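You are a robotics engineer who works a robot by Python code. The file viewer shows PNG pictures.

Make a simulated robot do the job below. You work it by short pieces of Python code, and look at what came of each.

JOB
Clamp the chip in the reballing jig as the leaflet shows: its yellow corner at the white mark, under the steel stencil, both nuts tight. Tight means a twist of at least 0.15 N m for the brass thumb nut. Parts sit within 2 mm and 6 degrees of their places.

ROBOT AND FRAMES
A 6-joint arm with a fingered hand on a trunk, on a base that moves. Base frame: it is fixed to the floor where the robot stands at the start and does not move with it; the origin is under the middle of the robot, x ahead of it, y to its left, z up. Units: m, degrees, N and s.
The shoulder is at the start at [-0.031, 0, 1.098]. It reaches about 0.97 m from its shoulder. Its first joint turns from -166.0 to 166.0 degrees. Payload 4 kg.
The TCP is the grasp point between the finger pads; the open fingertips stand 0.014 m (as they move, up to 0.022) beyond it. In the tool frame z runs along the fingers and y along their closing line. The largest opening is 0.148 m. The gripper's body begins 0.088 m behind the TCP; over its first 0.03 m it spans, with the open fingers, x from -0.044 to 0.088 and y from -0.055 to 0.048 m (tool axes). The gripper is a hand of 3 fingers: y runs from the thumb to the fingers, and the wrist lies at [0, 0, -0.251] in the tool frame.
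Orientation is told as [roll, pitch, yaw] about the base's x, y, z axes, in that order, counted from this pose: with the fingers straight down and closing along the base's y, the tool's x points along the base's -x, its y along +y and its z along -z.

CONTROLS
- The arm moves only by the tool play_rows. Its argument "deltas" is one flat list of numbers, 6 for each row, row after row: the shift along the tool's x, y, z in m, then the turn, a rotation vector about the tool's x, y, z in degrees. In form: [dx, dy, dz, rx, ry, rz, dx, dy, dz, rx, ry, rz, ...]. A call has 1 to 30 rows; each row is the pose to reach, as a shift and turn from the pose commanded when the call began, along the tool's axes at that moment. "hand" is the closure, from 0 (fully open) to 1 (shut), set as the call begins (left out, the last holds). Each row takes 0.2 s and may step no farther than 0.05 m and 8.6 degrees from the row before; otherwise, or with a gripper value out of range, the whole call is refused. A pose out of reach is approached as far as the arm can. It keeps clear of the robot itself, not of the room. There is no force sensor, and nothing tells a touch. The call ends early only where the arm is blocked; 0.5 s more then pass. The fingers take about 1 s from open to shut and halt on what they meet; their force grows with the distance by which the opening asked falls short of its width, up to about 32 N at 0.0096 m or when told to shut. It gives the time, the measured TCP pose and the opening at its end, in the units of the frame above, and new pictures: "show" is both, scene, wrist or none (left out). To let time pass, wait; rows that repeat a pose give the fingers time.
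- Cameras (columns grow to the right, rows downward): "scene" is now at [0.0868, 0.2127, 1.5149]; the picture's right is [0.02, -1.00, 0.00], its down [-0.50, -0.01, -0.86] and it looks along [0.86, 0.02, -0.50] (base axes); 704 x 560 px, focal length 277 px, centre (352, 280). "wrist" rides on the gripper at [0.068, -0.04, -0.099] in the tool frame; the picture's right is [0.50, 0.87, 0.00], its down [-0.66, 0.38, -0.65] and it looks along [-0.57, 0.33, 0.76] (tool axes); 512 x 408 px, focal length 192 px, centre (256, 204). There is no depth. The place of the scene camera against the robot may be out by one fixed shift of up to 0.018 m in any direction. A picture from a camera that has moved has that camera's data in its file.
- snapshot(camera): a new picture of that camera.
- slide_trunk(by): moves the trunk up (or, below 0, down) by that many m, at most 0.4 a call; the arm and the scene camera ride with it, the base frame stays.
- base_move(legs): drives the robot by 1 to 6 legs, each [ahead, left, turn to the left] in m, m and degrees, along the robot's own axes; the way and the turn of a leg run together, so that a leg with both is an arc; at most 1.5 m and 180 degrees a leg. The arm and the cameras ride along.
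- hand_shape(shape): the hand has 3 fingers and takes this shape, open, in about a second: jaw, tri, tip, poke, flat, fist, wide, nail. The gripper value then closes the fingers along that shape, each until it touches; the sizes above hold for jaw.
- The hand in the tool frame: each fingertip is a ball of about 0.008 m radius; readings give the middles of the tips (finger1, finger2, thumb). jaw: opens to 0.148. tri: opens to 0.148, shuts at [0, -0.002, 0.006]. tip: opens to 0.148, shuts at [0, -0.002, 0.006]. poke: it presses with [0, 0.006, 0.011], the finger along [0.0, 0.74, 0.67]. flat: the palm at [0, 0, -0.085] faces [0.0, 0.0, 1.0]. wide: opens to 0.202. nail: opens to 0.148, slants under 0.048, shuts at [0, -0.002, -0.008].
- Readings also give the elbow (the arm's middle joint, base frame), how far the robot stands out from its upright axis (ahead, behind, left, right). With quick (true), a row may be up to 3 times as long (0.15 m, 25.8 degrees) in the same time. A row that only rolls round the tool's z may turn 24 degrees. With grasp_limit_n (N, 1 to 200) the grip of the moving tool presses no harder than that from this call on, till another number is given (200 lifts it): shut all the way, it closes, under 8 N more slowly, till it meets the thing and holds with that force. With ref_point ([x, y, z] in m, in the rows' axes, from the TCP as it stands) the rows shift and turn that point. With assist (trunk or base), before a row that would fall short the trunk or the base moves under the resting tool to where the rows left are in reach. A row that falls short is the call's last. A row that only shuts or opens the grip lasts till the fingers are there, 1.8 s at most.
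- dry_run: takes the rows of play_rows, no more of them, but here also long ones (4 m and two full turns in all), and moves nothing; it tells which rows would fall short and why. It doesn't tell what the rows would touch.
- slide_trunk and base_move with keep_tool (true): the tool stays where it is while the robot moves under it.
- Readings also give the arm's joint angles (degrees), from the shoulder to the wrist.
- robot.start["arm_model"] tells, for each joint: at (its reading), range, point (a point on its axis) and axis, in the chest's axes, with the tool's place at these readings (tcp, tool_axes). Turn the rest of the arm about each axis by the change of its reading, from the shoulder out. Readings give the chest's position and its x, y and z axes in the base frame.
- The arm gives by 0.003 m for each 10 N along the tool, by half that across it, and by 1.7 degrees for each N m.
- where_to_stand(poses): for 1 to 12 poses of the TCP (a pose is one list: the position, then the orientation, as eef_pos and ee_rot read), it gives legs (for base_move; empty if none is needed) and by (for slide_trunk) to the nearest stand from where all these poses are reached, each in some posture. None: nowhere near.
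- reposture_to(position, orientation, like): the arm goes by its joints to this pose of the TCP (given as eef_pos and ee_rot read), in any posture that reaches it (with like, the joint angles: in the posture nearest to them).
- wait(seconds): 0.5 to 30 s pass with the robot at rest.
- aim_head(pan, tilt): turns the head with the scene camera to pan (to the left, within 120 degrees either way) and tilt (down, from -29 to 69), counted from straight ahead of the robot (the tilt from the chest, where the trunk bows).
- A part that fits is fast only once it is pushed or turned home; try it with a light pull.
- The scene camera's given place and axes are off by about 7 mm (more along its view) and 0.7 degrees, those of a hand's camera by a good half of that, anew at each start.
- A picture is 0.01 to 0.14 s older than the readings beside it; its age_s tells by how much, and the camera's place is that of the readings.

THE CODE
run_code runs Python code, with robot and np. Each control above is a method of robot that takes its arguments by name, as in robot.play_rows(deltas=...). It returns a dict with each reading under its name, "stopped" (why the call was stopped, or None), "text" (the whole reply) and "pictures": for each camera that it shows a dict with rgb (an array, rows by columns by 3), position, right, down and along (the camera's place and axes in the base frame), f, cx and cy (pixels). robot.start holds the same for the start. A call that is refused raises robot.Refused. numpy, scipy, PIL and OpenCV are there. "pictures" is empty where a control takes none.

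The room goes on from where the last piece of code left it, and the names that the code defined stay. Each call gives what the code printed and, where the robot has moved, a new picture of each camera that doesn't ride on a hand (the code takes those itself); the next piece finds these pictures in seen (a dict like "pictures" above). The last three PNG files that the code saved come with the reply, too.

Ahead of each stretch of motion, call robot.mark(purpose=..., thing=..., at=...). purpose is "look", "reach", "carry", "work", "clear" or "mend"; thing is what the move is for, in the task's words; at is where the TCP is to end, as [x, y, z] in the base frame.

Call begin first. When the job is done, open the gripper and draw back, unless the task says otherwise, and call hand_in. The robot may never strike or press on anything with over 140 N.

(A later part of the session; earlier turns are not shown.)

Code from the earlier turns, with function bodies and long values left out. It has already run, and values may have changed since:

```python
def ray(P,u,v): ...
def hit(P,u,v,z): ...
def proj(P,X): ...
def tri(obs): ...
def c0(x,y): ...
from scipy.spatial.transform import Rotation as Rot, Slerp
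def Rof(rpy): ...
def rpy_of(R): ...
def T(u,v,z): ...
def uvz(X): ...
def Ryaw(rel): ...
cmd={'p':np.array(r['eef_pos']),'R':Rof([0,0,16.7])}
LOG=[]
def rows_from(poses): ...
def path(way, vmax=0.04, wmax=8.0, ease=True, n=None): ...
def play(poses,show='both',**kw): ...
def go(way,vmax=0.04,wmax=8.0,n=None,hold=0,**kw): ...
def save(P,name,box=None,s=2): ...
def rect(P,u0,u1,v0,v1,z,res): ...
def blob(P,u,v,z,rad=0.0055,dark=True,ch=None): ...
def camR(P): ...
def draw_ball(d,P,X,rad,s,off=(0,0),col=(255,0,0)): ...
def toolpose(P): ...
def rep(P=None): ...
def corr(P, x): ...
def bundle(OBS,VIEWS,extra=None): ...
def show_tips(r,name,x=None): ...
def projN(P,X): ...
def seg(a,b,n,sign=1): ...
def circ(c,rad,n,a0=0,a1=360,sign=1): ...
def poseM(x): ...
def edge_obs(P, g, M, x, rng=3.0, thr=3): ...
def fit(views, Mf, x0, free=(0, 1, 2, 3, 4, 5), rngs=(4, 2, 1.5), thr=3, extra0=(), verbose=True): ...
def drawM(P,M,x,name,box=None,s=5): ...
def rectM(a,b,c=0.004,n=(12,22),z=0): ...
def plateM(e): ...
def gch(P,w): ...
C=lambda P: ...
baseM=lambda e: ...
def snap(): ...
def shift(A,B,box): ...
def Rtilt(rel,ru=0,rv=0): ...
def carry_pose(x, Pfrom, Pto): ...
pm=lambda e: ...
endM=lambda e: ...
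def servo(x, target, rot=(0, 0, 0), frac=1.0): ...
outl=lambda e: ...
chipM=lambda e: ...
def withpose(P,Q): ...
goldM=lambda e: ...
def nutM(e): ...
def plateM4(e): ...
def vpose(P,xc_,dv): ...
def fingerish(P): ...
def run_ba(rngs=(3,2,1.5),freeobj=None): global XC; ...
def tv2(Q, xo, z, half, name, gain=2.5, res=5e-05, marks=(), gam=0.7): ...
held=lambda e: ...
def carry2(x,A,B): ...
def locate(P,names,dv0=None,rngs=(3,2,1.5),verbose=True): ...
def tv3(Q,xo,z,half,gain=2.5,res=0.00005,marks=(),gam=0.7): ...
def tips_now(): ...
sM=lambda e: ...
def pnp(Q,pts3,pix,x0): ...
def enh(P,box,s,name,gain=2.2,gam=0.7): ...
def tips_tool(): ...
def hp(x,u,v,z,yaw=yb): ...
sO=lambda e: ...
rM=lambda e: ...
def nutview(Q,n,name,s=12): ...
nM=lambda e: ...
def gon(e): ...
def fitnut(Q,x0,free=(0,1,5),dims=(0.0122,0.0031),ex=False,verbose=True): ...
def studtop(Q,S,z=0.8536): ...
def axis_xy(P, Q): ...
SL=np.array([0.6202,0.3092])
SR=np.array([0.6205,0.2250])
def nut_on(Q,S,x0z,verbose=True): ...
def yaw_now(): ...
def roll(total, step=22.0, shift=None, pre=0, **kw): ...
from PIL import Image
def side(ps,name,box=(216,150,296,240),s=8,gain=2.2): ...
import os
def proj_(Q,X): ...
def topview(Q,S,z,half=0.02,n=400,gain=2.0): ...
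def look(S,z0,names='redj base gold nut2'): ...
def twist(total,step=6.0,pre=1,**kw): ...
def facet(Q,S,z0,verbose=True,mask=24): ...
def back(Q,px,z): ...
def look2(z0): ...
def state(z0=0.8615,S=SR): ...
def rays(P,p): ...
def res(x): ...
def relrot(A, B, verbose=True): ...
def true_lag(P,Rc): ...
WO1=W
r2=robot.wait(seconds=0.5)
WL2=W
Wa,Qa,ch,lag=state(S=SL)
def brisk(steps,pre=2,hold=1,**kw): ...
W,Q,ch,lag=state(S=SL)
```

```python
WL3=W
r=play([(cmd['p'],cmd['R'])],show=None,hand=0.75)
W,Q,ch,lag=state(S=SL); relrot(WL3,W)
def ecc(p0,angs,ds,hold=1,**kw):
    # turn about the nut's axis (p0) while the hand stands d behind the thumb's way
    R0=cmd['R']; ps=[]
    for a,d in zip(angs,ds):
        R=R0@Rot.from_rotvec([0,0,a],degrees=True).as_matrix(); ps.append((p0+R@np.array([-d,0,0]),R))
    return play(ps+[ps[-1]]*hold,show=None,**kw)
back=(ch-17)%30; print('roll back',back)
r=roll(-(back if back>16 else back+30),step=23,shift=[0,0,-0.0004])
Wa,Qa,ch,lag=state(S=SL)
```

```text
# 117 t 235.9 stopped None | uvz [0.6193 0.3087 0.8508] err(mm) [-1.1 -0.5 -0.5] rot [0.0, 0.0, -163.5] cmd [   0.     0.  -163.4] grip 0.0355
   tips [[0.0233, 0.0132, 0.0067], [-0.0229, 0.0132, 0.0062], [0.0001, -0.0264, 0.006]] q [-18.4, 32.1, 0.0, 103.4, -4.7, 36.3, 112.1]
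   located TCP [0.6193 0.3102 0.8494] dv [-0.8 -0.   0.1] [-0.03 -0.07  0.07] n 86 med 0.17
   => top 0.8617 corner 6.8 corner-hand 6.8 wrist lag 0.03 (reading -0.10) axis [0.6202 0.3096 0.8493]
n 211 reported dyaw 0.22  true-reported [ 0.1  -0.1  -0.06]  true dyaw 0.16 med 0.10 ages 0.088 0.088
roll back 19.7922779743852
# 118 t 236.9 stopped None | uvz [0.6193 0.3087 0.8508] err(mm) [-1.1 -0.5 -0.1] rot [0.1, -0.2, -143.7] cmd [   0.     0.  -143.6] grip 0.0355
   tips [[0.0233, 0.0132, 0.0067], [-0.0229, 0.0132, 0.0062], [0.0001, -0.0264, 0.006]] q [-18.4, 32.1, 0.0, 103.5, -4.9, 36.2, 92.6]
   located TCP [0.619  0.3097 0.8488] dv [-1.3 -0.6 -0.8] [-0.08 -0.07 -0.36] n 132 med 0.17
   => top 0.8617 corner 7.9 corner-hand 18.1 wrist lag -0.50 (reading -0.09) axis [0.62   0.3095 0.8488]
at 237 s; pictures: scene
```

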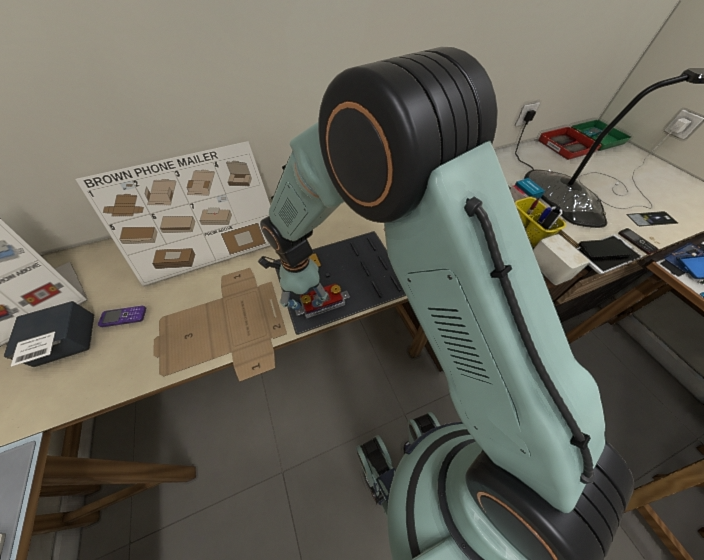

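```python
P0=cmd['p'].copy()
r=play([(cmd['p'],cmd['R'])]*2,show=None,hand=0.95,grasp_limit_n=24)
r=ecc(P0,[6,12,18,24],[0.0009,0.0018,0.0027,0.0035],hold=1)
W,Q,ch,lag=state(S=SL); rep(W)
side([Wa,W],'/tmp/e.png',s=8,gain=1.6); os.remove('/tmp/_t.png')
```

```text
# 119 t 238.0 stopped None | uvz [0.6197 0.3106 0.8488] err(mm) [-0.7  1.4 -2.1] rot [0.1, -0.2, -143.7] cmd [   0.     0.  -143.6] grip 0.0136
   tips [[0.013, 0.0084, 0.0055], [-0.013, 0.0073, 0.0055], [0.0001, -0.0128, 0.0061]] q [-18.5, 32.2, 0.0, 103.5, -4.8, 36.1, 92.6]
# 120 t 239.5 stopped None | uvz [0.6192 0.3105 0.8488] err(mm) [ 2.3  1.1 -2.1] rot [-0.3, 0.2, -167.6] cmd [   0.     0.  -167.6] grip 0.0133
   tips [[0.0157, 0.0027, 0.0047], [-0.01, 0.0107, 0.0048], [0.0002, -0.0132, 0.0047]] q [-18.4, 31.9, 0.0, 104.1, -4.4, 35.5, 116.0]
   located TCP [0.6183 0.3106 0.8483] dv [ 0.2 -0.1 -1.1] [-0.01 -0.15  0.08] n 80 med 0.21
   => top 0.8617 corner 7.1 corner-hand 11.4 wrist lag 0.13 (reading 0.01) axis [0.6191 0.31   0.8483]
   cam-based TCP [0.6181 0.3106 0.8494] err mm [ 1.23  1.19 -1.52] rot err(u,v,z) [ 0.41 -0.07  0.05]
at 239 s; pictures: scene, e.png
```

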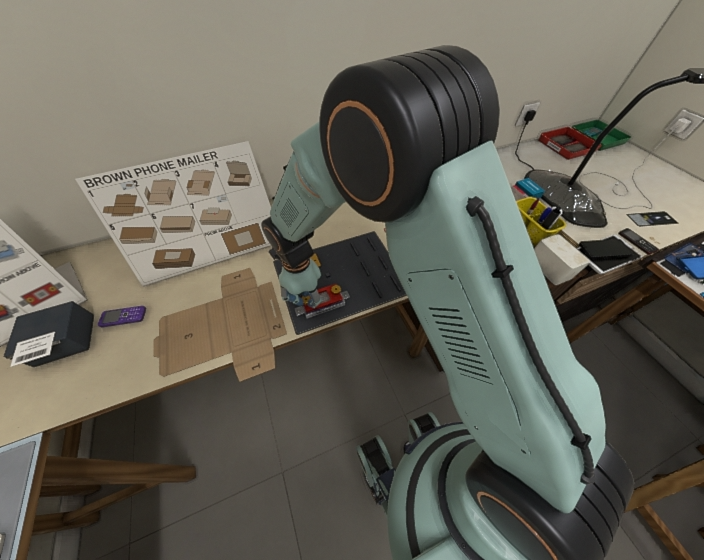

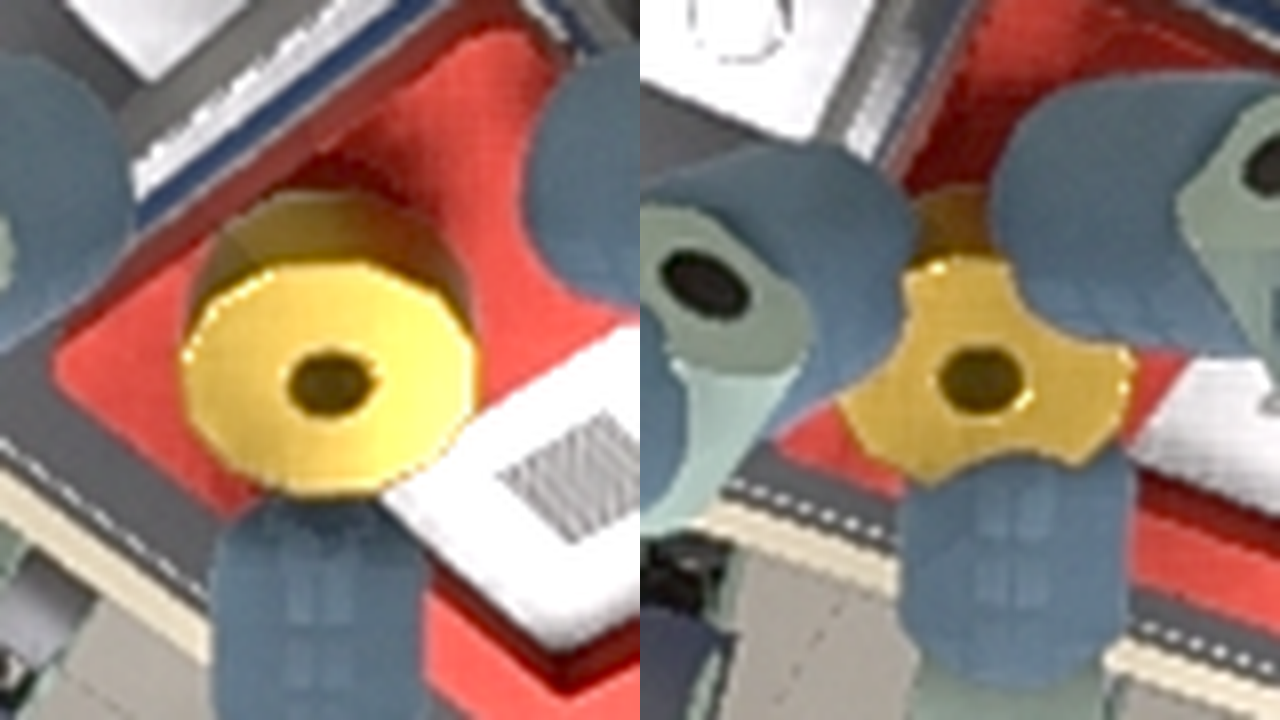

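```python
import time
AP=0.01211; RB=0.008
ang12=np.radians(np.arange(12)*30.0); NRM=np.stack([np.cos(ang12),np.sin(ang12)],1); TAN=np.stack([-np.sin(ang12),np.cos(ang12)],1); HW=AP*np.tan(np.radians(15))
def simgrip(mu,k,N,c0,phis,ds,kr=5000.,kc=3600.,sub=60,smooth=False):
    # batch arrays mu,k (B,), planar; angles positive in the driving sense; nut fixed with a flat's normal at 0
    B=len(mu); a0=np.radians(c0-15.0)+np.radians([0,120,240])   # thumb, f1, f2
    h=np.zeros((B,2)); th=np.zeros(B); r=np.full((B,3),AP+RB-N/kc); de=np.zeros((B,3)); r0=r[0,0]-N/kr
    ft=np.zeros((B,3)); kt=20000.; out=[]; prev=None
    ph=np.concatenate([np.zeros(3),np.radians(phis)]); dd=np.concatenate([np.zeros(3),ds])
    for p,d in zip(ph,dd):
        hc=-d*np.array([-np.sin(a0[0]+p),np.cos(a0[0]+p)])
        for it in range(sub):
            a=a0[None]+th[:,None]; u=np.stack([np.cos(a),np.sin(a)],-1); t=np.stack([-np.sin(a),np.cos(a)],-1)
            c=h[:,None]+u*r[...,None]+t*de[...,None]
            if smooth:
                rc=np.linalg.norm(c,axis=-1); n=c/rc[...,None]; dist=rc-AP-0.0002
            else:
                j=(c@NRM.T).argmax(-1); s=np.clip((c*TAN[j]).sum(-1),-HW,HW); q=NRM[j]*AP+TAN[j]*s[...,None]
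                v=c-q; dist=np.linalg.norm(v,axis=-1); n=v/dist[...,None]; ins=(c*NRM[j]).sum(-1)<AP
                n=np.where(ins[...,None],NRM[j],n); dist=np.where(ins,(c*NRM[j]).sum(-1)-AP,dist)
            pen=np.maximum(RB-dist,0); fn=kc*pen; tt=np.stack([-n[...,1],n[...,0]],-1); arm=RB-pen/2
            if prev is not None:
                ft-=kt*(((c-prev[0])*tt).sum(-1)-arm*(th-prev[1])[:,None])
            ft=np.clip(ft,-mu[:,None]*fn,mu[:,None]*fn); prev=(c.copy(),th.copy())
            F=n*fn[...,None]+tt*ft[...,None]; cp=c-n*arm[...,None]
            Tn=-(cp[...,0]*F[...,1]-cp[...,1]*F[...,0]).sum(1)
            rel=cp-h[:,None]; Th=(rel[...,0]*F[...,1]-rel[...,1]*F[...,0]).sum(1)
            g=0.5
            h+=g*(F.sum(1)+6667*(hc-h))/(6667+2*(kt+kc)); th+=g*(Th+33.7*(p-th))/(33.7+3*kt*0.012**2)
            r+=g*((F*u).sum(-1)-kr*(r-r0))/(kr+kc+kt*0.3)
            de[:,1:]+=g*((F*t).sum(-1)[:,1:]-k[:,None]*de[:,1:])/(k[:,None]+kt+kc)
        out.append(np.stack([Tn,-de.sum(1)*1000,-(h*t[:,0]).sum(-1)*1000],1))
    return np.array(out[3:])
OBS=[(18,17.6,0,[(11.5,4.3,0.8,None),(23,4.6,-1.6,None)]),(24,17.1,0,[(11.7,7.0,1.9,None),(23,7.3,-0.3,0.15)]),(14,11.6,0,[(21.7,5.7,-0.7,0.21)]),(17,13.3,0,[(23.4,6.2,-1.5,0.06)]),(17,17.3,0,[(19.7,8.3,-1.2,0.09)]),(24,18.1,0.0035,[(23.3,9.3,1.1,0.1)]),(20,17,0,[(10.5,3.1,0.7,None)]),(15,16.2,0,[(8,1.6,0.3,None),(18.4,3.6,-1.6,None)])]
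MU,KK=np.meshgrid([0.1,0.2,0.3,0.4,0.55,0.75,1.0,1.4],[900,1300,1800,2400,3200,4500,7000],indexing='ij'); MU=MU.ravel(); KK=KK.ravel().astype(float)
t0=time.time()
for smooth in (False,True):
    cost=np.zeros(len(MU)); peaks=[]
    for N,c0,d,obs in OBS:
        pe=obs[-1][0]; phis=np.linspace(0,pe,25)[1:]; o=simgrip(MU,KK,N,c0,phis,d*phis/pe,smooth=smooth); peaks.append(o[...,0].max(0))
        for p,sd,dx,Tm in obs:
            v=o[np.argmin(abs(phis-p))]; cost+=((v[:,1]-sd)/1.5)**2+((v[:,2]-dx)/0.8)**2+(0 if Tm is None else ((v[:,0]-Tm)/0.06)**2)
    peaks=np.array(peaks)
    for i in np.argsort(cost)[:7]: print(smooth,'mu',MU[i],'k',KK[i],'chi2 %.1f'%cost[i],'peaks',np.round(peaks[:,i],2))
print(time.time()-t0)
```

```text
False mu 0.1 k 2400.0 chi2 30.5 peaks [0.14 0.16 0.13 0.13 0.14 0.23 0.14 0.13]
False mu 0.2 k 2400.0 chi2 36.8 peaks [0.17 0.19 0.16 0.17 0.16 0.27 0.16 0.16]
False mu 0.1 k 1800.0 chi2 36.9 peaks [0.12 0.13 0.11 0.12 0.12 0.18 0.12 0.11]
False mu 0.2 k 1800.0 chi2 38.9 peaks [0.15 0.16 0.13 0.14 0.15 0.21 0.13 0.14]
False mu 0.3 k 2400.0 chi2 39.0 peaks [0.19 0.22 0.18 0.19 0.19 0.29 0.18 0.18]
False mu 0.3 k 1800.0 chi2 39.9 peaks [0.18 0.19 0.16 0.17 0.17 0.22 0.15 0.16]
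False mu 0.4 k 2400.0 chi2 40.5 peaks [0.22 0.26 0.21 0.22 0.22 0.29 0.2  0.2 ]
True mu 0.3 k 2400.0 chi2 34.6 peaks [0.13 0.1  0.13 0.14 0.13 0.14 0.09 0.13]
True mu 0.4 k 2400.0 chi2 37.7 peaks [0.15 0.13 0.16 0.16 0.15 0.18 0.12 0.15]
True mu 0.3 k 1800.0 chi2 38.9 peaks [0.1  0.07 0.11 0.1  0.09 0.11 0.08 0.1 ]
True mu 0.2 k 1800.0 chi2 38.9 peaks [0.08 0.05 0.08 0.08 0.07 0.08 0.05 0.08]
True mu 0.4 k 3200.0 chi2 40.9 peaks [0.2  0.17 0.18 0.2  0.18 0.21 0.14 0.18]
True mu 0.4 k 1800.0 chi2 42.4 peaks [0.12 0.1  0.13 0.12 0.11 0.13 0.1  0.12]
True mu 0.3 k 3200.0 chi2 43.7 peaks [0.16 0.14 0.13 0.15 0.15 0.16 0.11 0.14]
10.437909364700317
at 239 s; pictures: none, as the robot has not moved
```

```python
MS=np.array([0.1,0.2,0.3,0.4,0.3,0.55]); KS=np.array([2400,2400,1800,2400,3200,2400.])
phis=np.linspace(0,23.3,25)[1:]; o=simgrip(MS,KS,24,18.1,phis,0.0035*phis/23.3)
print(np.round(o[3::4,:,0],2)); print(np.round(o[-1],2))
t0=time.time(); res_=[]
for N in (12,18,24):
    for c0 in (9,15):
        for slope in (0.00015,0.00022,0.0003):
            phis=np.arange(1,37,1.0); o=simgrip(MS,KS,N,c0,phis,slope*phis,sub=40); o2=simgrip(MS[2:4]+0.05,KS[2:4],N,c0,phis,slope*phis,sub=40,smooth=True)
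            print(N,c0,'mm/deg',slope*1000,'T mean at 18,24,30,36:',np.round(o[[17,23,29,35],:,0].mean(1),2),'min',np.round(o[[17,23,29,35],:,0].min(1),2),'smooth',np.round(o2[[17,23,29,35],:,0].mean(1),2))
print(time.time()-t0)
```

```text
[[0.07 0.07 0.05 0.07 0.08 0.07]
 [0.11 0.11 0.09 0.11 0.14 0.11]
 [0.14 0.16 0.12 0.16 0.2  0.16]
 [0.17 0.19 0.15 0.2  0.25 0.2 ]
 [0.21 0.23 0.19 0.24 0.31 0.24]
 [0.06 0.27 0.22 0.29 0.22 0.29]]
[[ 0.06  8.02  1.49]
 [ 0.27  9.56  2.73]
 [ 0.22 10.33  3.06]
 [ 0.29  9.82  2.94]
 [ 0.22  5.56  3.18]
 [ 0.29  9.82  2.94]]
12 9 mm/deg 0.15 T mean at 18,24,30,36: [0.16 0.13 0.14 0.1 ] min [0.1  0.09 0.06 0.03] smooth [0.13 0.13 0.13 0.13]
12 9 mm/deg 0.22 T mean at 18,24,30,36: [0.13 0.12 0.14 0.13] min [0.05 0.09 0.06 0.07] smooth [0.12 0.12 0.11 0.1 ]
12 9 mm/deg 0.3 T mean at 18,24,30,36: [0.07 0.07 0.08 0.08] min [0.03 0.04 0.05 0.04] smooth [0.07 0.06 0.05 0.04]
12 15 mm/deg 0.15 T mean at 18,24,30,36: [0.16 0.12 0.08 0.1 ] min [0.09 0.02 0.01 0.06] smooth [0.13 0.13 0.13 0.13]
12 15 mm/deg 0.22 T mean at 18,24,30,36: [0.12 0.15 0.12 0.08] min [0.09 0.06 0.06 0.06] smooth [0.12 0.12 0.11 0.1 ]
12 15 mm/deg 0.3 T mean at 18,24,30,36: [0.08 0.1  0.1  0.05] min [0.05 0.06 0.07 0.01] smooth [0.07 0.06 0.05 0.04]
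18 9 mm/deg 0.15 T mean at 18,24,30,36: [0.17 0.17 0.17 0.17] min [0.12 0.07 0.13 0.08] smooth [0.15 0.15 0.15 0.14]
18 9 mm/deg 0.22 T mean at 18,24,30,36: [0.16 0.14 0.14 0.17] min [0.12 0.08 0.11 0.13] smooth [0.14 0.13 0.12 0.11]
18 9 mm/deg 0.3 T mean at 18,24,30,36: [0.09 0.05 0.06 0.06] min [-0.   -0.01  0.02  0.03] smooth [ 0.07  0.04  0.02 -0.  ]
18 15 mm/deg 0.15 T mean at 18,24,30,36: [0.21 0.2  0.11 0.14] min [0.06 0.1  0.06 0.04] smooth [0.15 0.15 0.15 0.14]
18 15 mm/deg 0.22 T mean at 18,24,30,36: [0.15 0.15 0.19 0.14] min [0.08 0.12 0.16 0.03] smooth [0.14 0.13 0.12 0.11]
18 15 mm/deg 0.3 T mean at 18,24,30,36: [0.11 0.09 0.11 0.06] min [0.05 0.05 0.07 0.03] smooth [ 0.07  0.04  0.02 -0.  ]
24 9 mm/deg 0.15 T mean at 18,24,30,36: [0.14 0.2  0.19 0.22] min [0.11 0.15 0.08 0.16] smooth [0.13 0.16 0.16 0.15]
24 9 mm/deg 0.22 T mean at 18,24,30,36: [0.11 0.14 0.14 0.12] min [0.07 0.04 0.08 0.07] smooth [0.09 0.12 0.09 0.07]
24 9 mm/deg 0.3 T mean at 18,24,30,36: [0.06 0.04 0.04 0.02] min [ 0.01 -0.02 -0.05 -0.03] smooth [ 0.04  0.04 -0.01 -0.03]
24 15 mm/deg 0.15 T mean at 18,24,30,36: [0.2  0.23 0.23 0.15] min [0.15 0.09 0.02 0.06] smooth [0.13 0.16 0.16 0.15]
24 15 mm/deg 0.22 T mean at 18,24,30,36: [0.16 0.15 0.18 0.13] min [0.11 0.08 0.12 0.05] smooth [0.09 0.12 0.09 0.07]
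24 15 mm/deg 0.3 T mean at 18,24,30,36: [0.09 0.1  0.06 0.05] min [ 0.    0.06  0.02 -0.02] smooth [ 0.04  0.04 -0.01 -0.03]
11.313122510910034
at 239 s; pictures: none, as the robot has not moved
```

```python
WL4=W; rl=LOG[-1]
robot.mark(purpose='clear',thing='first nut',at=[float(v) for v in cmd['p']+np.array([0,0,0.1])])
r=play([(cmd['p'],cmd['R'])]*2,show=None,hand=0.72)
W,Q,ch,lag=state(S=SL); rep(W); relrot(WL4,W)
side([WL4,W],'/tmp/e.png',s=8,gain=1.6); os.remove('/tmp/_t.png')
```

```text
# 121 t 240.9 stopped None | uvz [0.616  0.3099 0.8508] err(mm) [-0.9  0.5 -0.1] rot [-0.2, 0.1, -167.6] cmd [   0.     0.  -167.6] grip 0.0401
   tips [[0.0249, 0.0146, 0.0064], [-0.0253, 0.0156, 0.0059], [-0.0003, -0.0294, 0.0052]] q [-18.4, 31.7, 0.0, 104.2, -4.5, 35.6, 116.1]
   located TCP [0.6166 0.3103 0.849 ] dv [-0.5 -0.2 -1. ] [ 0.05 -0.05  0.1 ] n 87 med 0.2
   => top 0.8617 corner 5.7 corner-hand 9.9 wrist lag -0.00 (reading 0.01) axis [0.6174 0.3097 0.849 ]
   cam-based TCP [0.6171 0.3106 0.85  ] err mm [ 0.16  1.1  -0.88] rot err(u,v,z) [ 0.24 -0.11 -0.1 ]
n 121 reported dyaw 0.16  true-reported [-0.17 -0.32 -0.13]  true dyaw 0.03 med 0.16 ages 0.106 0.09
at 241 s; pictures: scene, e.png
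```

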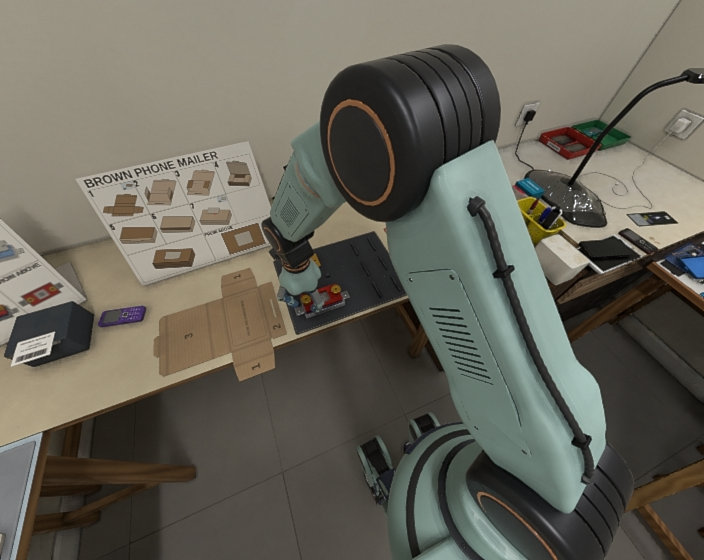

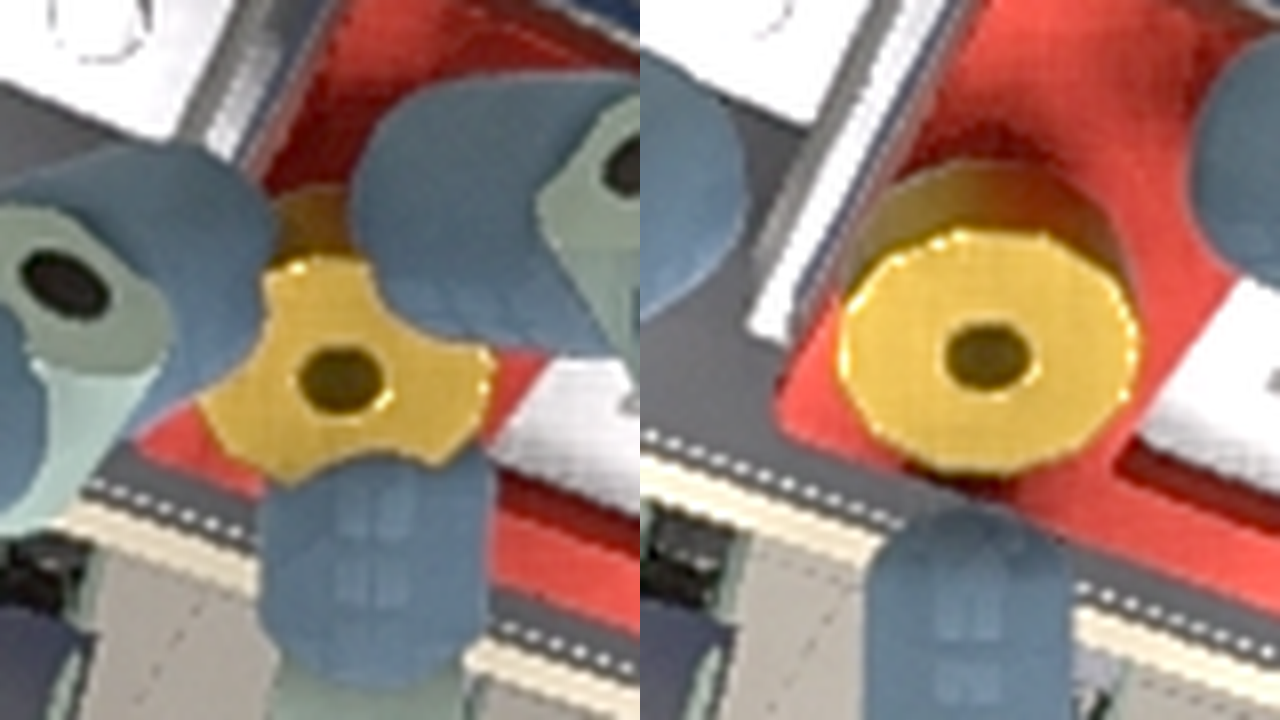

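```python
robot.mark(purpose='work',thing='first nut',at=[float(v) for v in P0])
y=yaw_now()%360; pc=cmd['p'].copy()
r=play([(pc+(P0-pc)*s,Ryaw(y+(201-y)*s)) for s in (1/3,2/3,1)],show=None,hand=0.76)
r=play([(cmd['p'],cmd['R'])],show=None,hand=0.92,grasp_limit_n=12)
Wa,Qa,ch,lag=state(S=SL)
r=brisk([23,23,23],pre=0,hold=0)
W,Q,ch,lag=state(S=SL); rep(W)
side([Wa,W],'/tmp/e.png',s=8,gain=1.6); os.remove('/tmp/_t.png')
```

```text
# 122 t 242.0 stopped None | uvz [0.62   0.3103 0.8494] err(mm) [-0.4  1.1 -1.5] rot [-0.1, 0.0, -142.2] cmd [   0.     0.  -142.4] grip 0.0352
   tips [[0.0225, 0.013, 0.0056], [-0.0223, 0.0118, 0.0059], [-0.0004, -0.0261, 0.0064]] q [-18.3, 32.2, 0.0, 103.3, -4.4, 36.2, 90.5]
# 123 t 243.1 stopped None | uvz [0.6202 0.31   0.8498] err(mm) [-0.2  0.8 -1.1] rot [-0.2, 0.1, -142.2] cmd [   0.     0.  -142.4] grip 0.0221
   tips [[0.0154, 0.0085, 0.0061], [-0.0178, 0.0107, 0.0056], [0.0002, -0.0179, 0.006]] q [-18.3, 32.1, 0.0, 103.3, -4.4, 36.2, 90.6]
   located TCP [0.6206 0.3096 0.8492] dv [-0.5 -0.6 -1.3] [-0.02  0.09  0.2 ] n 109 med 0.15
   => top 0.8618 corner 8.0 corner-hand 17.0 wrist lag 0.22 (reading 0.20) axis [0.6216 0.3093 0.8492]
# 124 t 244.2 stopped None | uvz [0.6211 0.3082 0.8496] err(mm) [ 0.7 -1.  -1.3] rot [-0.1, -0.2, 148.8] cmd [  0.    0.  148.6] grip 0.0213
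   tips [[0.0162, 0.0028, 0.0039], [-0.0148, 0.0125, 0.0051], [0.0003, -0.0154, 0.0044]] q [-18.2, 32.2, 0.0, 103.2, -4.6, 36.1, 159.6]
   located TCP [0.6215 0.3088 0.8478] dv [-0.6  0.3 -2.4] [-0.    0.02  0.02] n 84 med 0.23
   => top 0.8608 corner 2.8 corner-hand 20.8 wrist lag 0.29 (reading 0.20) axis [0.6216 0.3078 0.8478]
   cam-based TCP [0.622  0.3085 0.8501] err mm [ 1.64 -0.68 -0.75] rot err(u,v,z) [0.08 0.01 0.28]
at 244 s; pictures: scene, e.png
```

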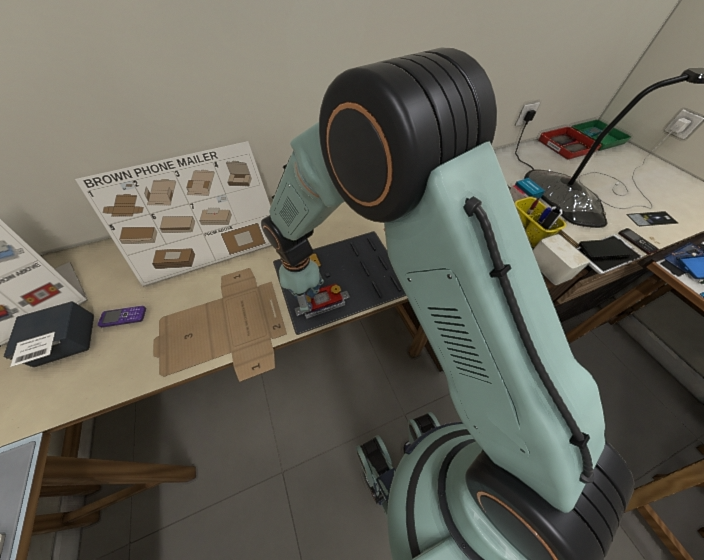

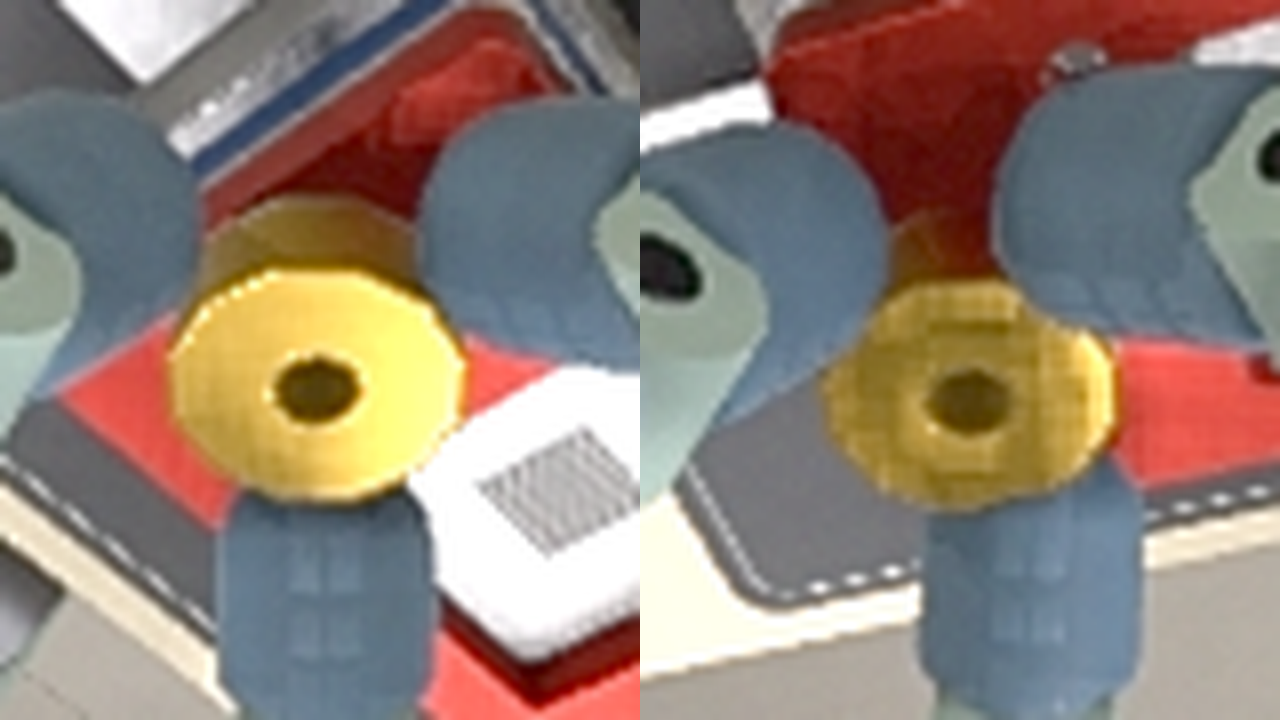

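```python
WL5=W
r=play([(cmd['p'],cmd['R'])]*2,show=None,hand=0.75)
W,Q,ch,lag=state(S=SL); rep(W); relrot(WL5,W)
side([WL5,W],'/tmp/e.png',s=8,gain=1.6); os.remove('/tmp/_t.png')
```

```text
# 125 t 245.5 stopped None | uvz [0.6208 0.3089 0.8508] err(mm) [ 0.4 -0.3 -0.1] rot [0.0, -0.1, 148.7] cmd [  0.    0.  148.6] grip 0.037
   tips [[0.0232, 0.0133, 0.006], [-0.0234, 0.0129, 0.0061], [-0.0006, -0.0262, 0.0057]] q [-18.3, 32.2, 0.0, 103.3, -4.6, 36.1, 159.8]
   located TCP [0.6203 0.3099 0.8475] dv [-0.7  0.5  0.3] [-0.02  0.06  0.05] n 107 med 0.23
   => top 0.8613 corner 5.4 corner-hand 23.4 wrist lag 0.04 (reading 0.10) axis [0.6205 0.3089 0.8475]
   cam-based TCP [0.621  0.3094 0.8472] err mm [ 0.63  0.24 -3.7 ] rot err(u,v,z) [ 0.13 -0.04 -0.01]
n 119 reported dyaw 0.29  true-reported [ 0.09 -0.1   0.03]  true dyaw 0.32 med 0.08 ages 0.108 0.108
at 245 s; pictures: scene, e.png
```

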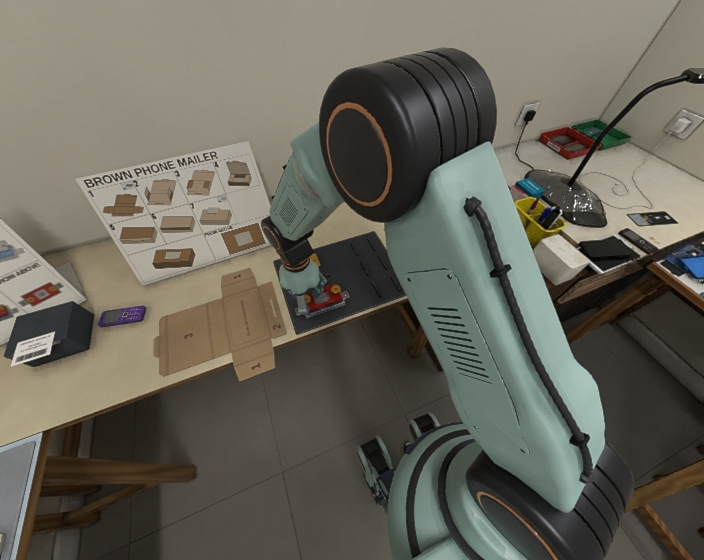

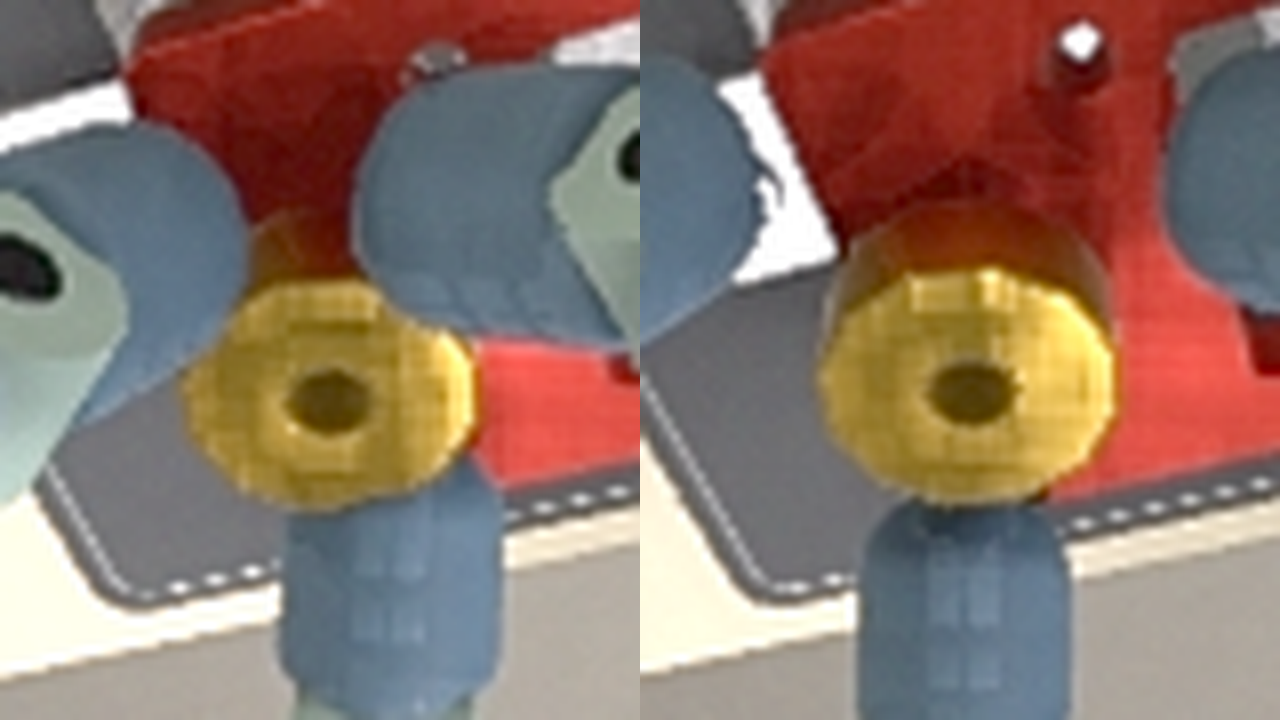

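```python
p0=uvz(cmd['p']); y0=yaw_now()%360; tg=np.array([0.6197,0.2245]); y1=184.5; zt=0.8514
robot.mark(purpose='reach',thing='second nut',at=[float(v) for v in T(tg[0],tg[1],zt)])
zs=[0.858,0.868,0.874,0.876,0.876,0.874,0.869,0.861,0.8545,zt]; es=[0,0.01,0.12,0.37,0.66,0.9,0.99,1,1,1]
ps=[(T(*(p0[:2]+(tg-p0[:2])*e),z),Ryaw(y0+(y1-y0)*min(1,max(0,(i)/7)))) for i,(z,e) in enumerate(zip(zs,es))]
r=play(ps,show=None)
Wa,Qa,ch,lag=state(S=SR)
a=axis_xy(Wa,Qa); assert np.linalg.norm(a[:2]-SR)<0.002 and r['stopped'] is None and r['joint angles'][6]<101
robot.mark(purpose='work',thing='second nut',at=[float(v) for v in cmd['p']])
r=play([(cmd['p'],cmd['R'])],show=None,hand=0.92,grasp_limit_n=12)
r=brisk([23,23,23],pre=0,hold=0)
WL6,Q,ch,lag=state(S=SR); rep(WL6)
robot.mark(purpose='clear',thing='second nut',at=[float(v) for v in cmd['p']+np.array([0,0,0.1])])
r=play([(cmd['p'],cmd['R'])],show=None,hand=0.72)
W,Q,ch,lag=state(S=SR); rep(W); relrot(WL6,W)
side([Wa,WL6,W],'/tmp/e.png',s=6,gain=1.6); os.remove('/tmp/_t.png')
```

```text
# 126 t 247.9 stopped None | uvz [0.6189 0.2252 0.8504] err(mm) [-0.8  0.7 -1. ] rot [-0.2, 0.1, -158.9] cmd [   0.     0.  -158.9] grip 0.0367
   tips [[0.0232, 0.0133, 0.006], [-0.0234, 0.0129, 0.0061], [-0.0006, -0.0262, 0.0057]] q [-8.7, 29.8, 0.0, 107.7, -2.1, 33.8, 95.9]
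   located TCP [0.6206 0.2251 0.8494] dv [1.7 0.4 0.1] [0.06 0.04 0.13] n 104 med 0.2
   => top 0.8608 corner 19.8 corner-hand 15.3 wrist lag 0.09 (reading -0.00) axis [0.6215 0.2247 0.8494]
# 127 t 249.7 stopped None | uvz [0.6191 0.2249 0.8505] err(mm) [-0.6  0.4 -0.9] rot [-0.1, 0.0, -158.9] cmd [   0.     0.  -158.9] grip 0.0249
   tips [[0.0149, 0.0095, 0.0049], [-0.0158, 0.009, 0.005], [-0.0003, -0.0176, 0.0047]] q [-8.6, 29.7, 0.0, 107.7, -2.1, 33.8, 95.9]
# 128 t 251.5 stopped None | uvz [0.6192 0.2252 0.8508] err(mm) [-0.5  0.7 -0.6] rot [0.0, 0.2, 132.4] cmd [  0.    0.  132.1] grip 0.0244
   tips [[0.0158, 0.0078, 0.004], [-0.0158, 0.009, 0.005], [-0.0002, -0.0168, 0.0052]] q [-8.8, 29.8, 0.0, 107.7, -2.8, 33.8, 165.2]
   located TCP [0.6214 0.2266 0.8495] dv [ 0.6  1.2 -1. ] [-0.04 -0.04  0.03] n 84 med 0.11
   => top 0.8610 corner 19.3 corner-hand 23.8 wrist lag 0.43 (reading 0.30) axis [0.6213 0.2256 0.8495]
   cam-based TCP [0.6208 0.2254 0.8505] err mm [ 1.14  0.86 -0.94] rot err(u,v,z) [-0.21 -0.07  0.4 ]
# 129 t 252.4 stopped None | uvz [0.6195 0.2235 0.8506] err(mm) [-0.2 -1.  -0.8] rot [0.2, 0.2, 132.2] cmd [  0.    0.  132.1] grip 0.0417
   tips [[0.0242, 0.0124, 0.0048], [-0.0247, 0.0141, 0.006], [-0.0001, -0.0285, 0.0043]] q [-8.8, 29.8, 0.0, 107.7, -2.8, 33.8, 165.5]
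   located TCP [0.6211 0.2252 0.8484] dv [ 0.9  1.3 -1.9] [-0.02  0.05  0.01] n 85 med 0.1
   => top 0.8609 corner 20.2 corner-hand 24.7 wrist lag 0.21 (reading 0.10) axis [0.621  0.2242 0.8484]
   cam-based TCP [0.6202 0.2238 0.8503] err mm [ 0.48 -0.66 -1.13] rot err(u,v,z) [-0.24  0.05  0.2 ]
n 175 reported dyaw 0.20  true-reported [0.   0.08 0.04]  true dyaw 0.24 med 0.15 ages 0.111 0.094
at 252 s; pictures: scene, e.png
```

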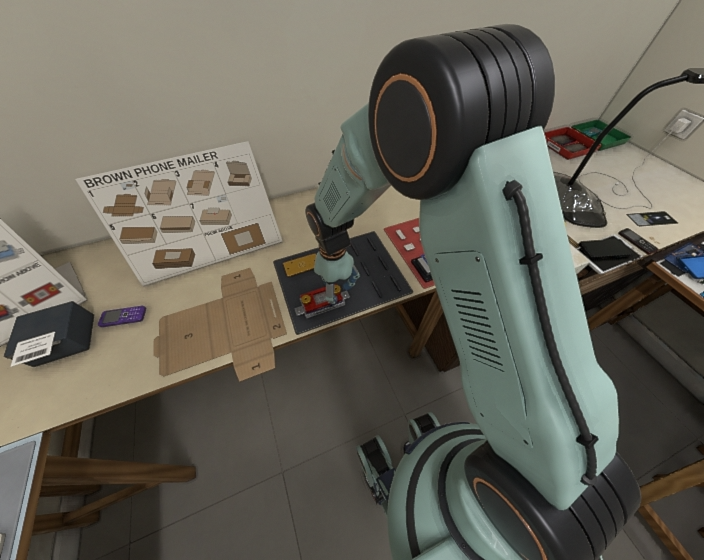

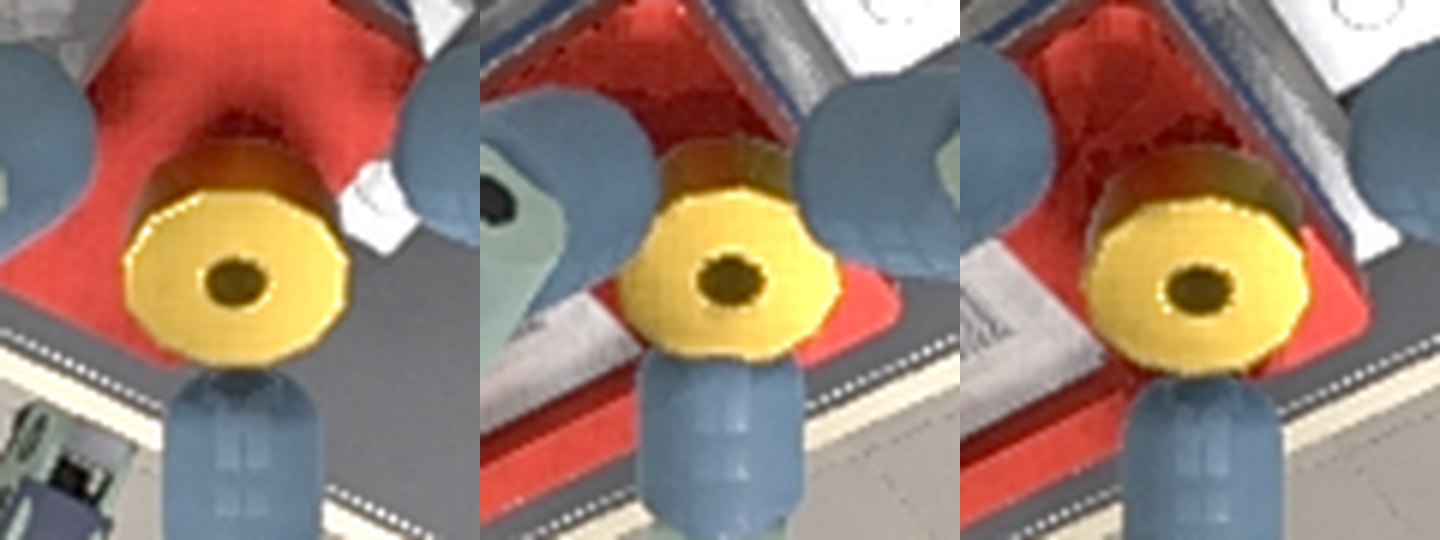

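```python
p0=uvz(cmd['p']); y0=yaw_now()
end=T(p0[0]-0.03,p0[1]+0.02,0.985)
robot.mark(purpose='clear',thing='second nut',at=[float(v) for v in end])
zs=[0.862,0.882,0.908,0.935,0.959,0.976,0.985]; es=[0,0.02,0.15,0.4,0.68,0.9,1]
ps=[(T(p0[0]-0.03*e,p0[1]+0.02*e,z),cmd['R']) for z,e in zip(zs,es)]
r=play(ps,show=None,hand=0.0)
W=snap(); rep(W); Q=locate(W,'redj base gold')
for S in (SL,SR): nut_on(Q,S,0.8613)
save(W,'/tmp/w.png')
Image.fromarray(topview(Q,[0.62,0.267],0.8466,half=0.085,n=900,gain=1.7)).save('/tmp/e.png')
Sc=robot.snapshot(camera='scene')['pictures']['scene']; save(Sc,'/tmp/s.png',box=(240,200,440,360),s=5)
```

```text
# 130 t 254.2 stopped None | uvz [0.5893 0.2435 0.9838] err(mm) [-0.4 -1.  -1.2] rot [0.2, 0.2, 132.2] cmd [  0.    0.  132.1] grip 0.1472
   tips [[0.0698, 0.041, 0.0059], [-0.0708, 0.0416, 0.0059], [-0.0001, -0.0816, 0.007]] q [-12.4, 13.0, 0.0, 109.3, -2.8, 49.2, 168.6]
   cam-based TCP [0.5894 0.2433 0.9835] err mm [-0.31 -1.22 -1.53] rot err(u,v,z) [-0.23 -0.13  0.1 ]
   located TCP [0.5905 0.2442 0.9815] dv [ 1.1  0.9 -2. ] [ 0.02 -0.03  0.02] n 206 med 0.23
   nut top z if on axis 0.8596, sideways miss 0.2 mm, facet angle 25.3
   nut top z if on axis 0.8596, sideways miss -0.2 mm, facet angle 11.4
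at 254 s; pictures: scene, w.png, e.png, s.png
```

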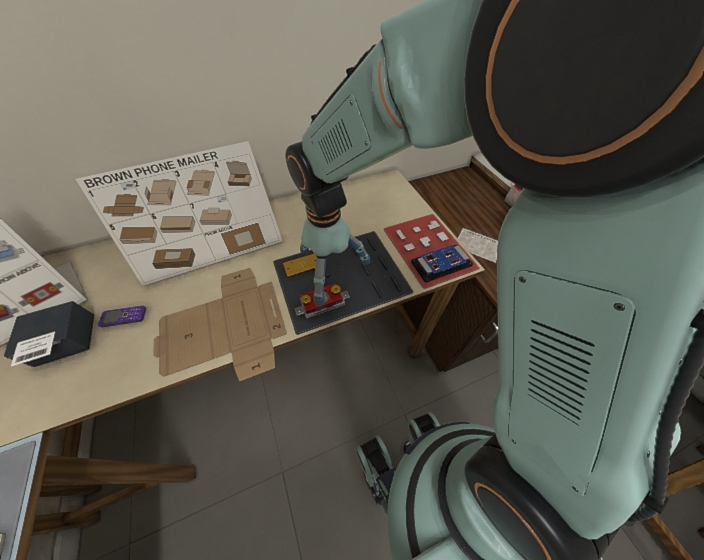

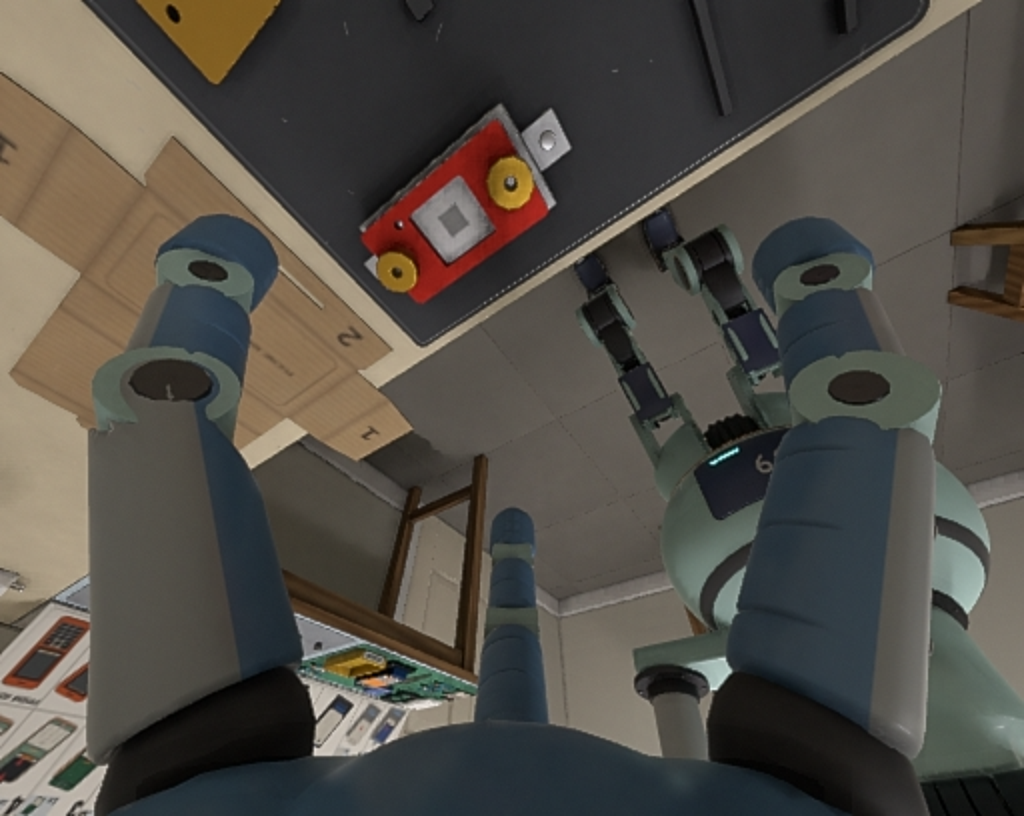

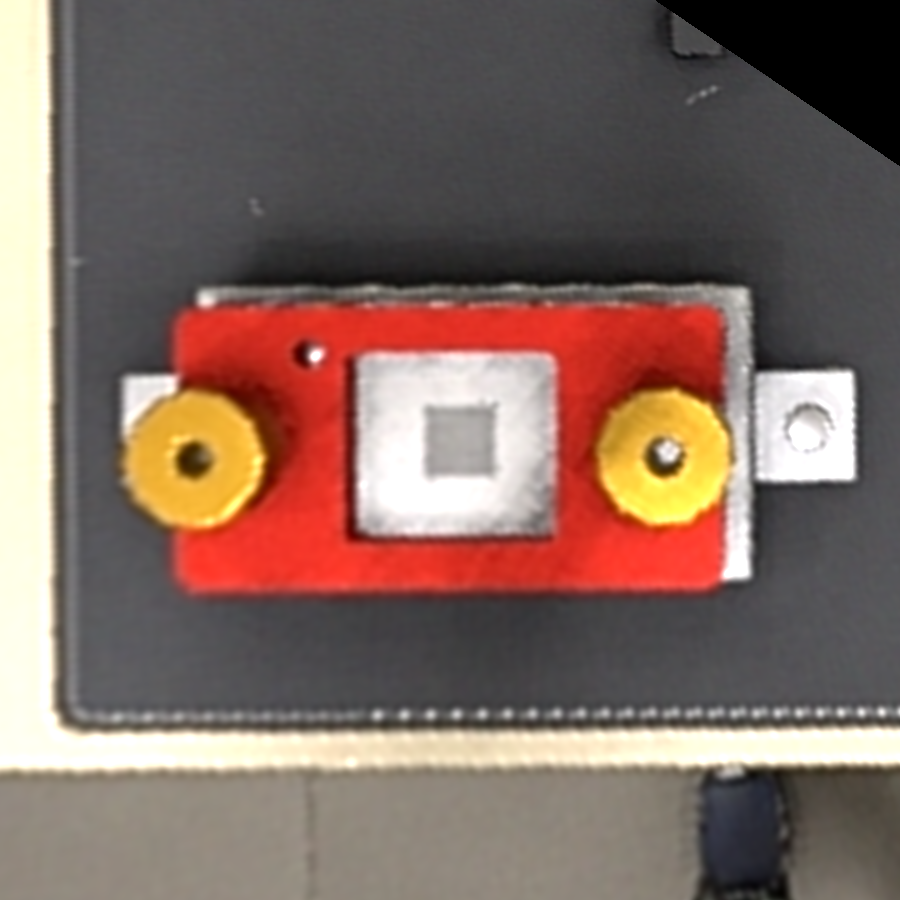

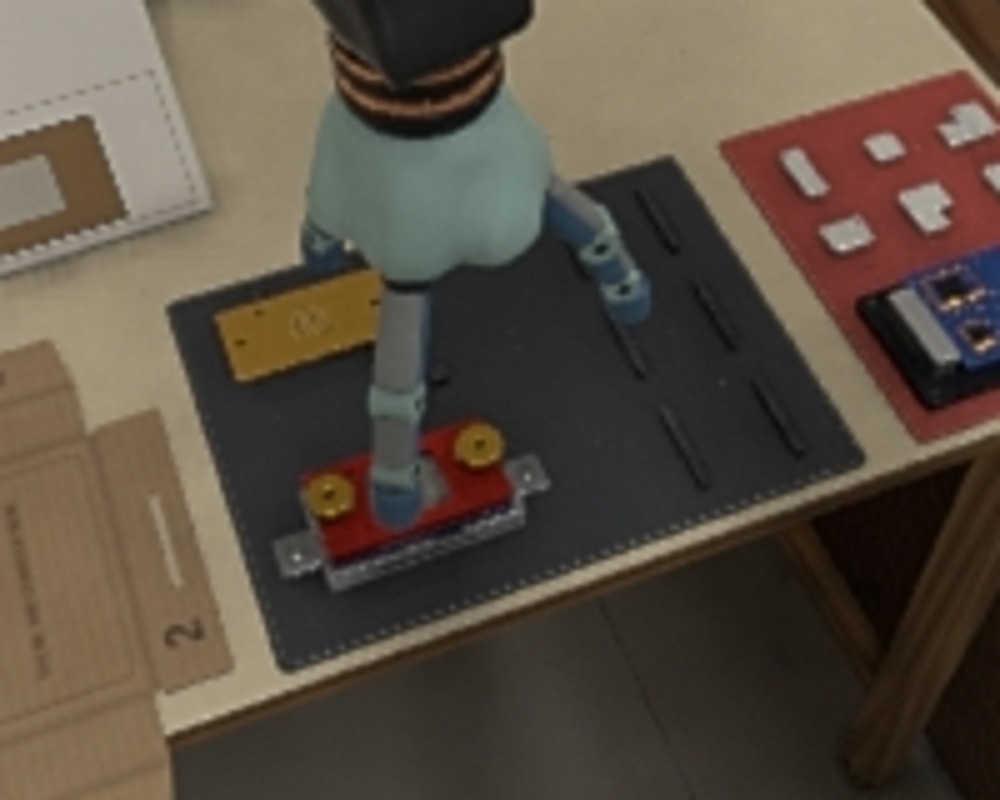

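Request:
hand_in()

```text
Handed in.
```

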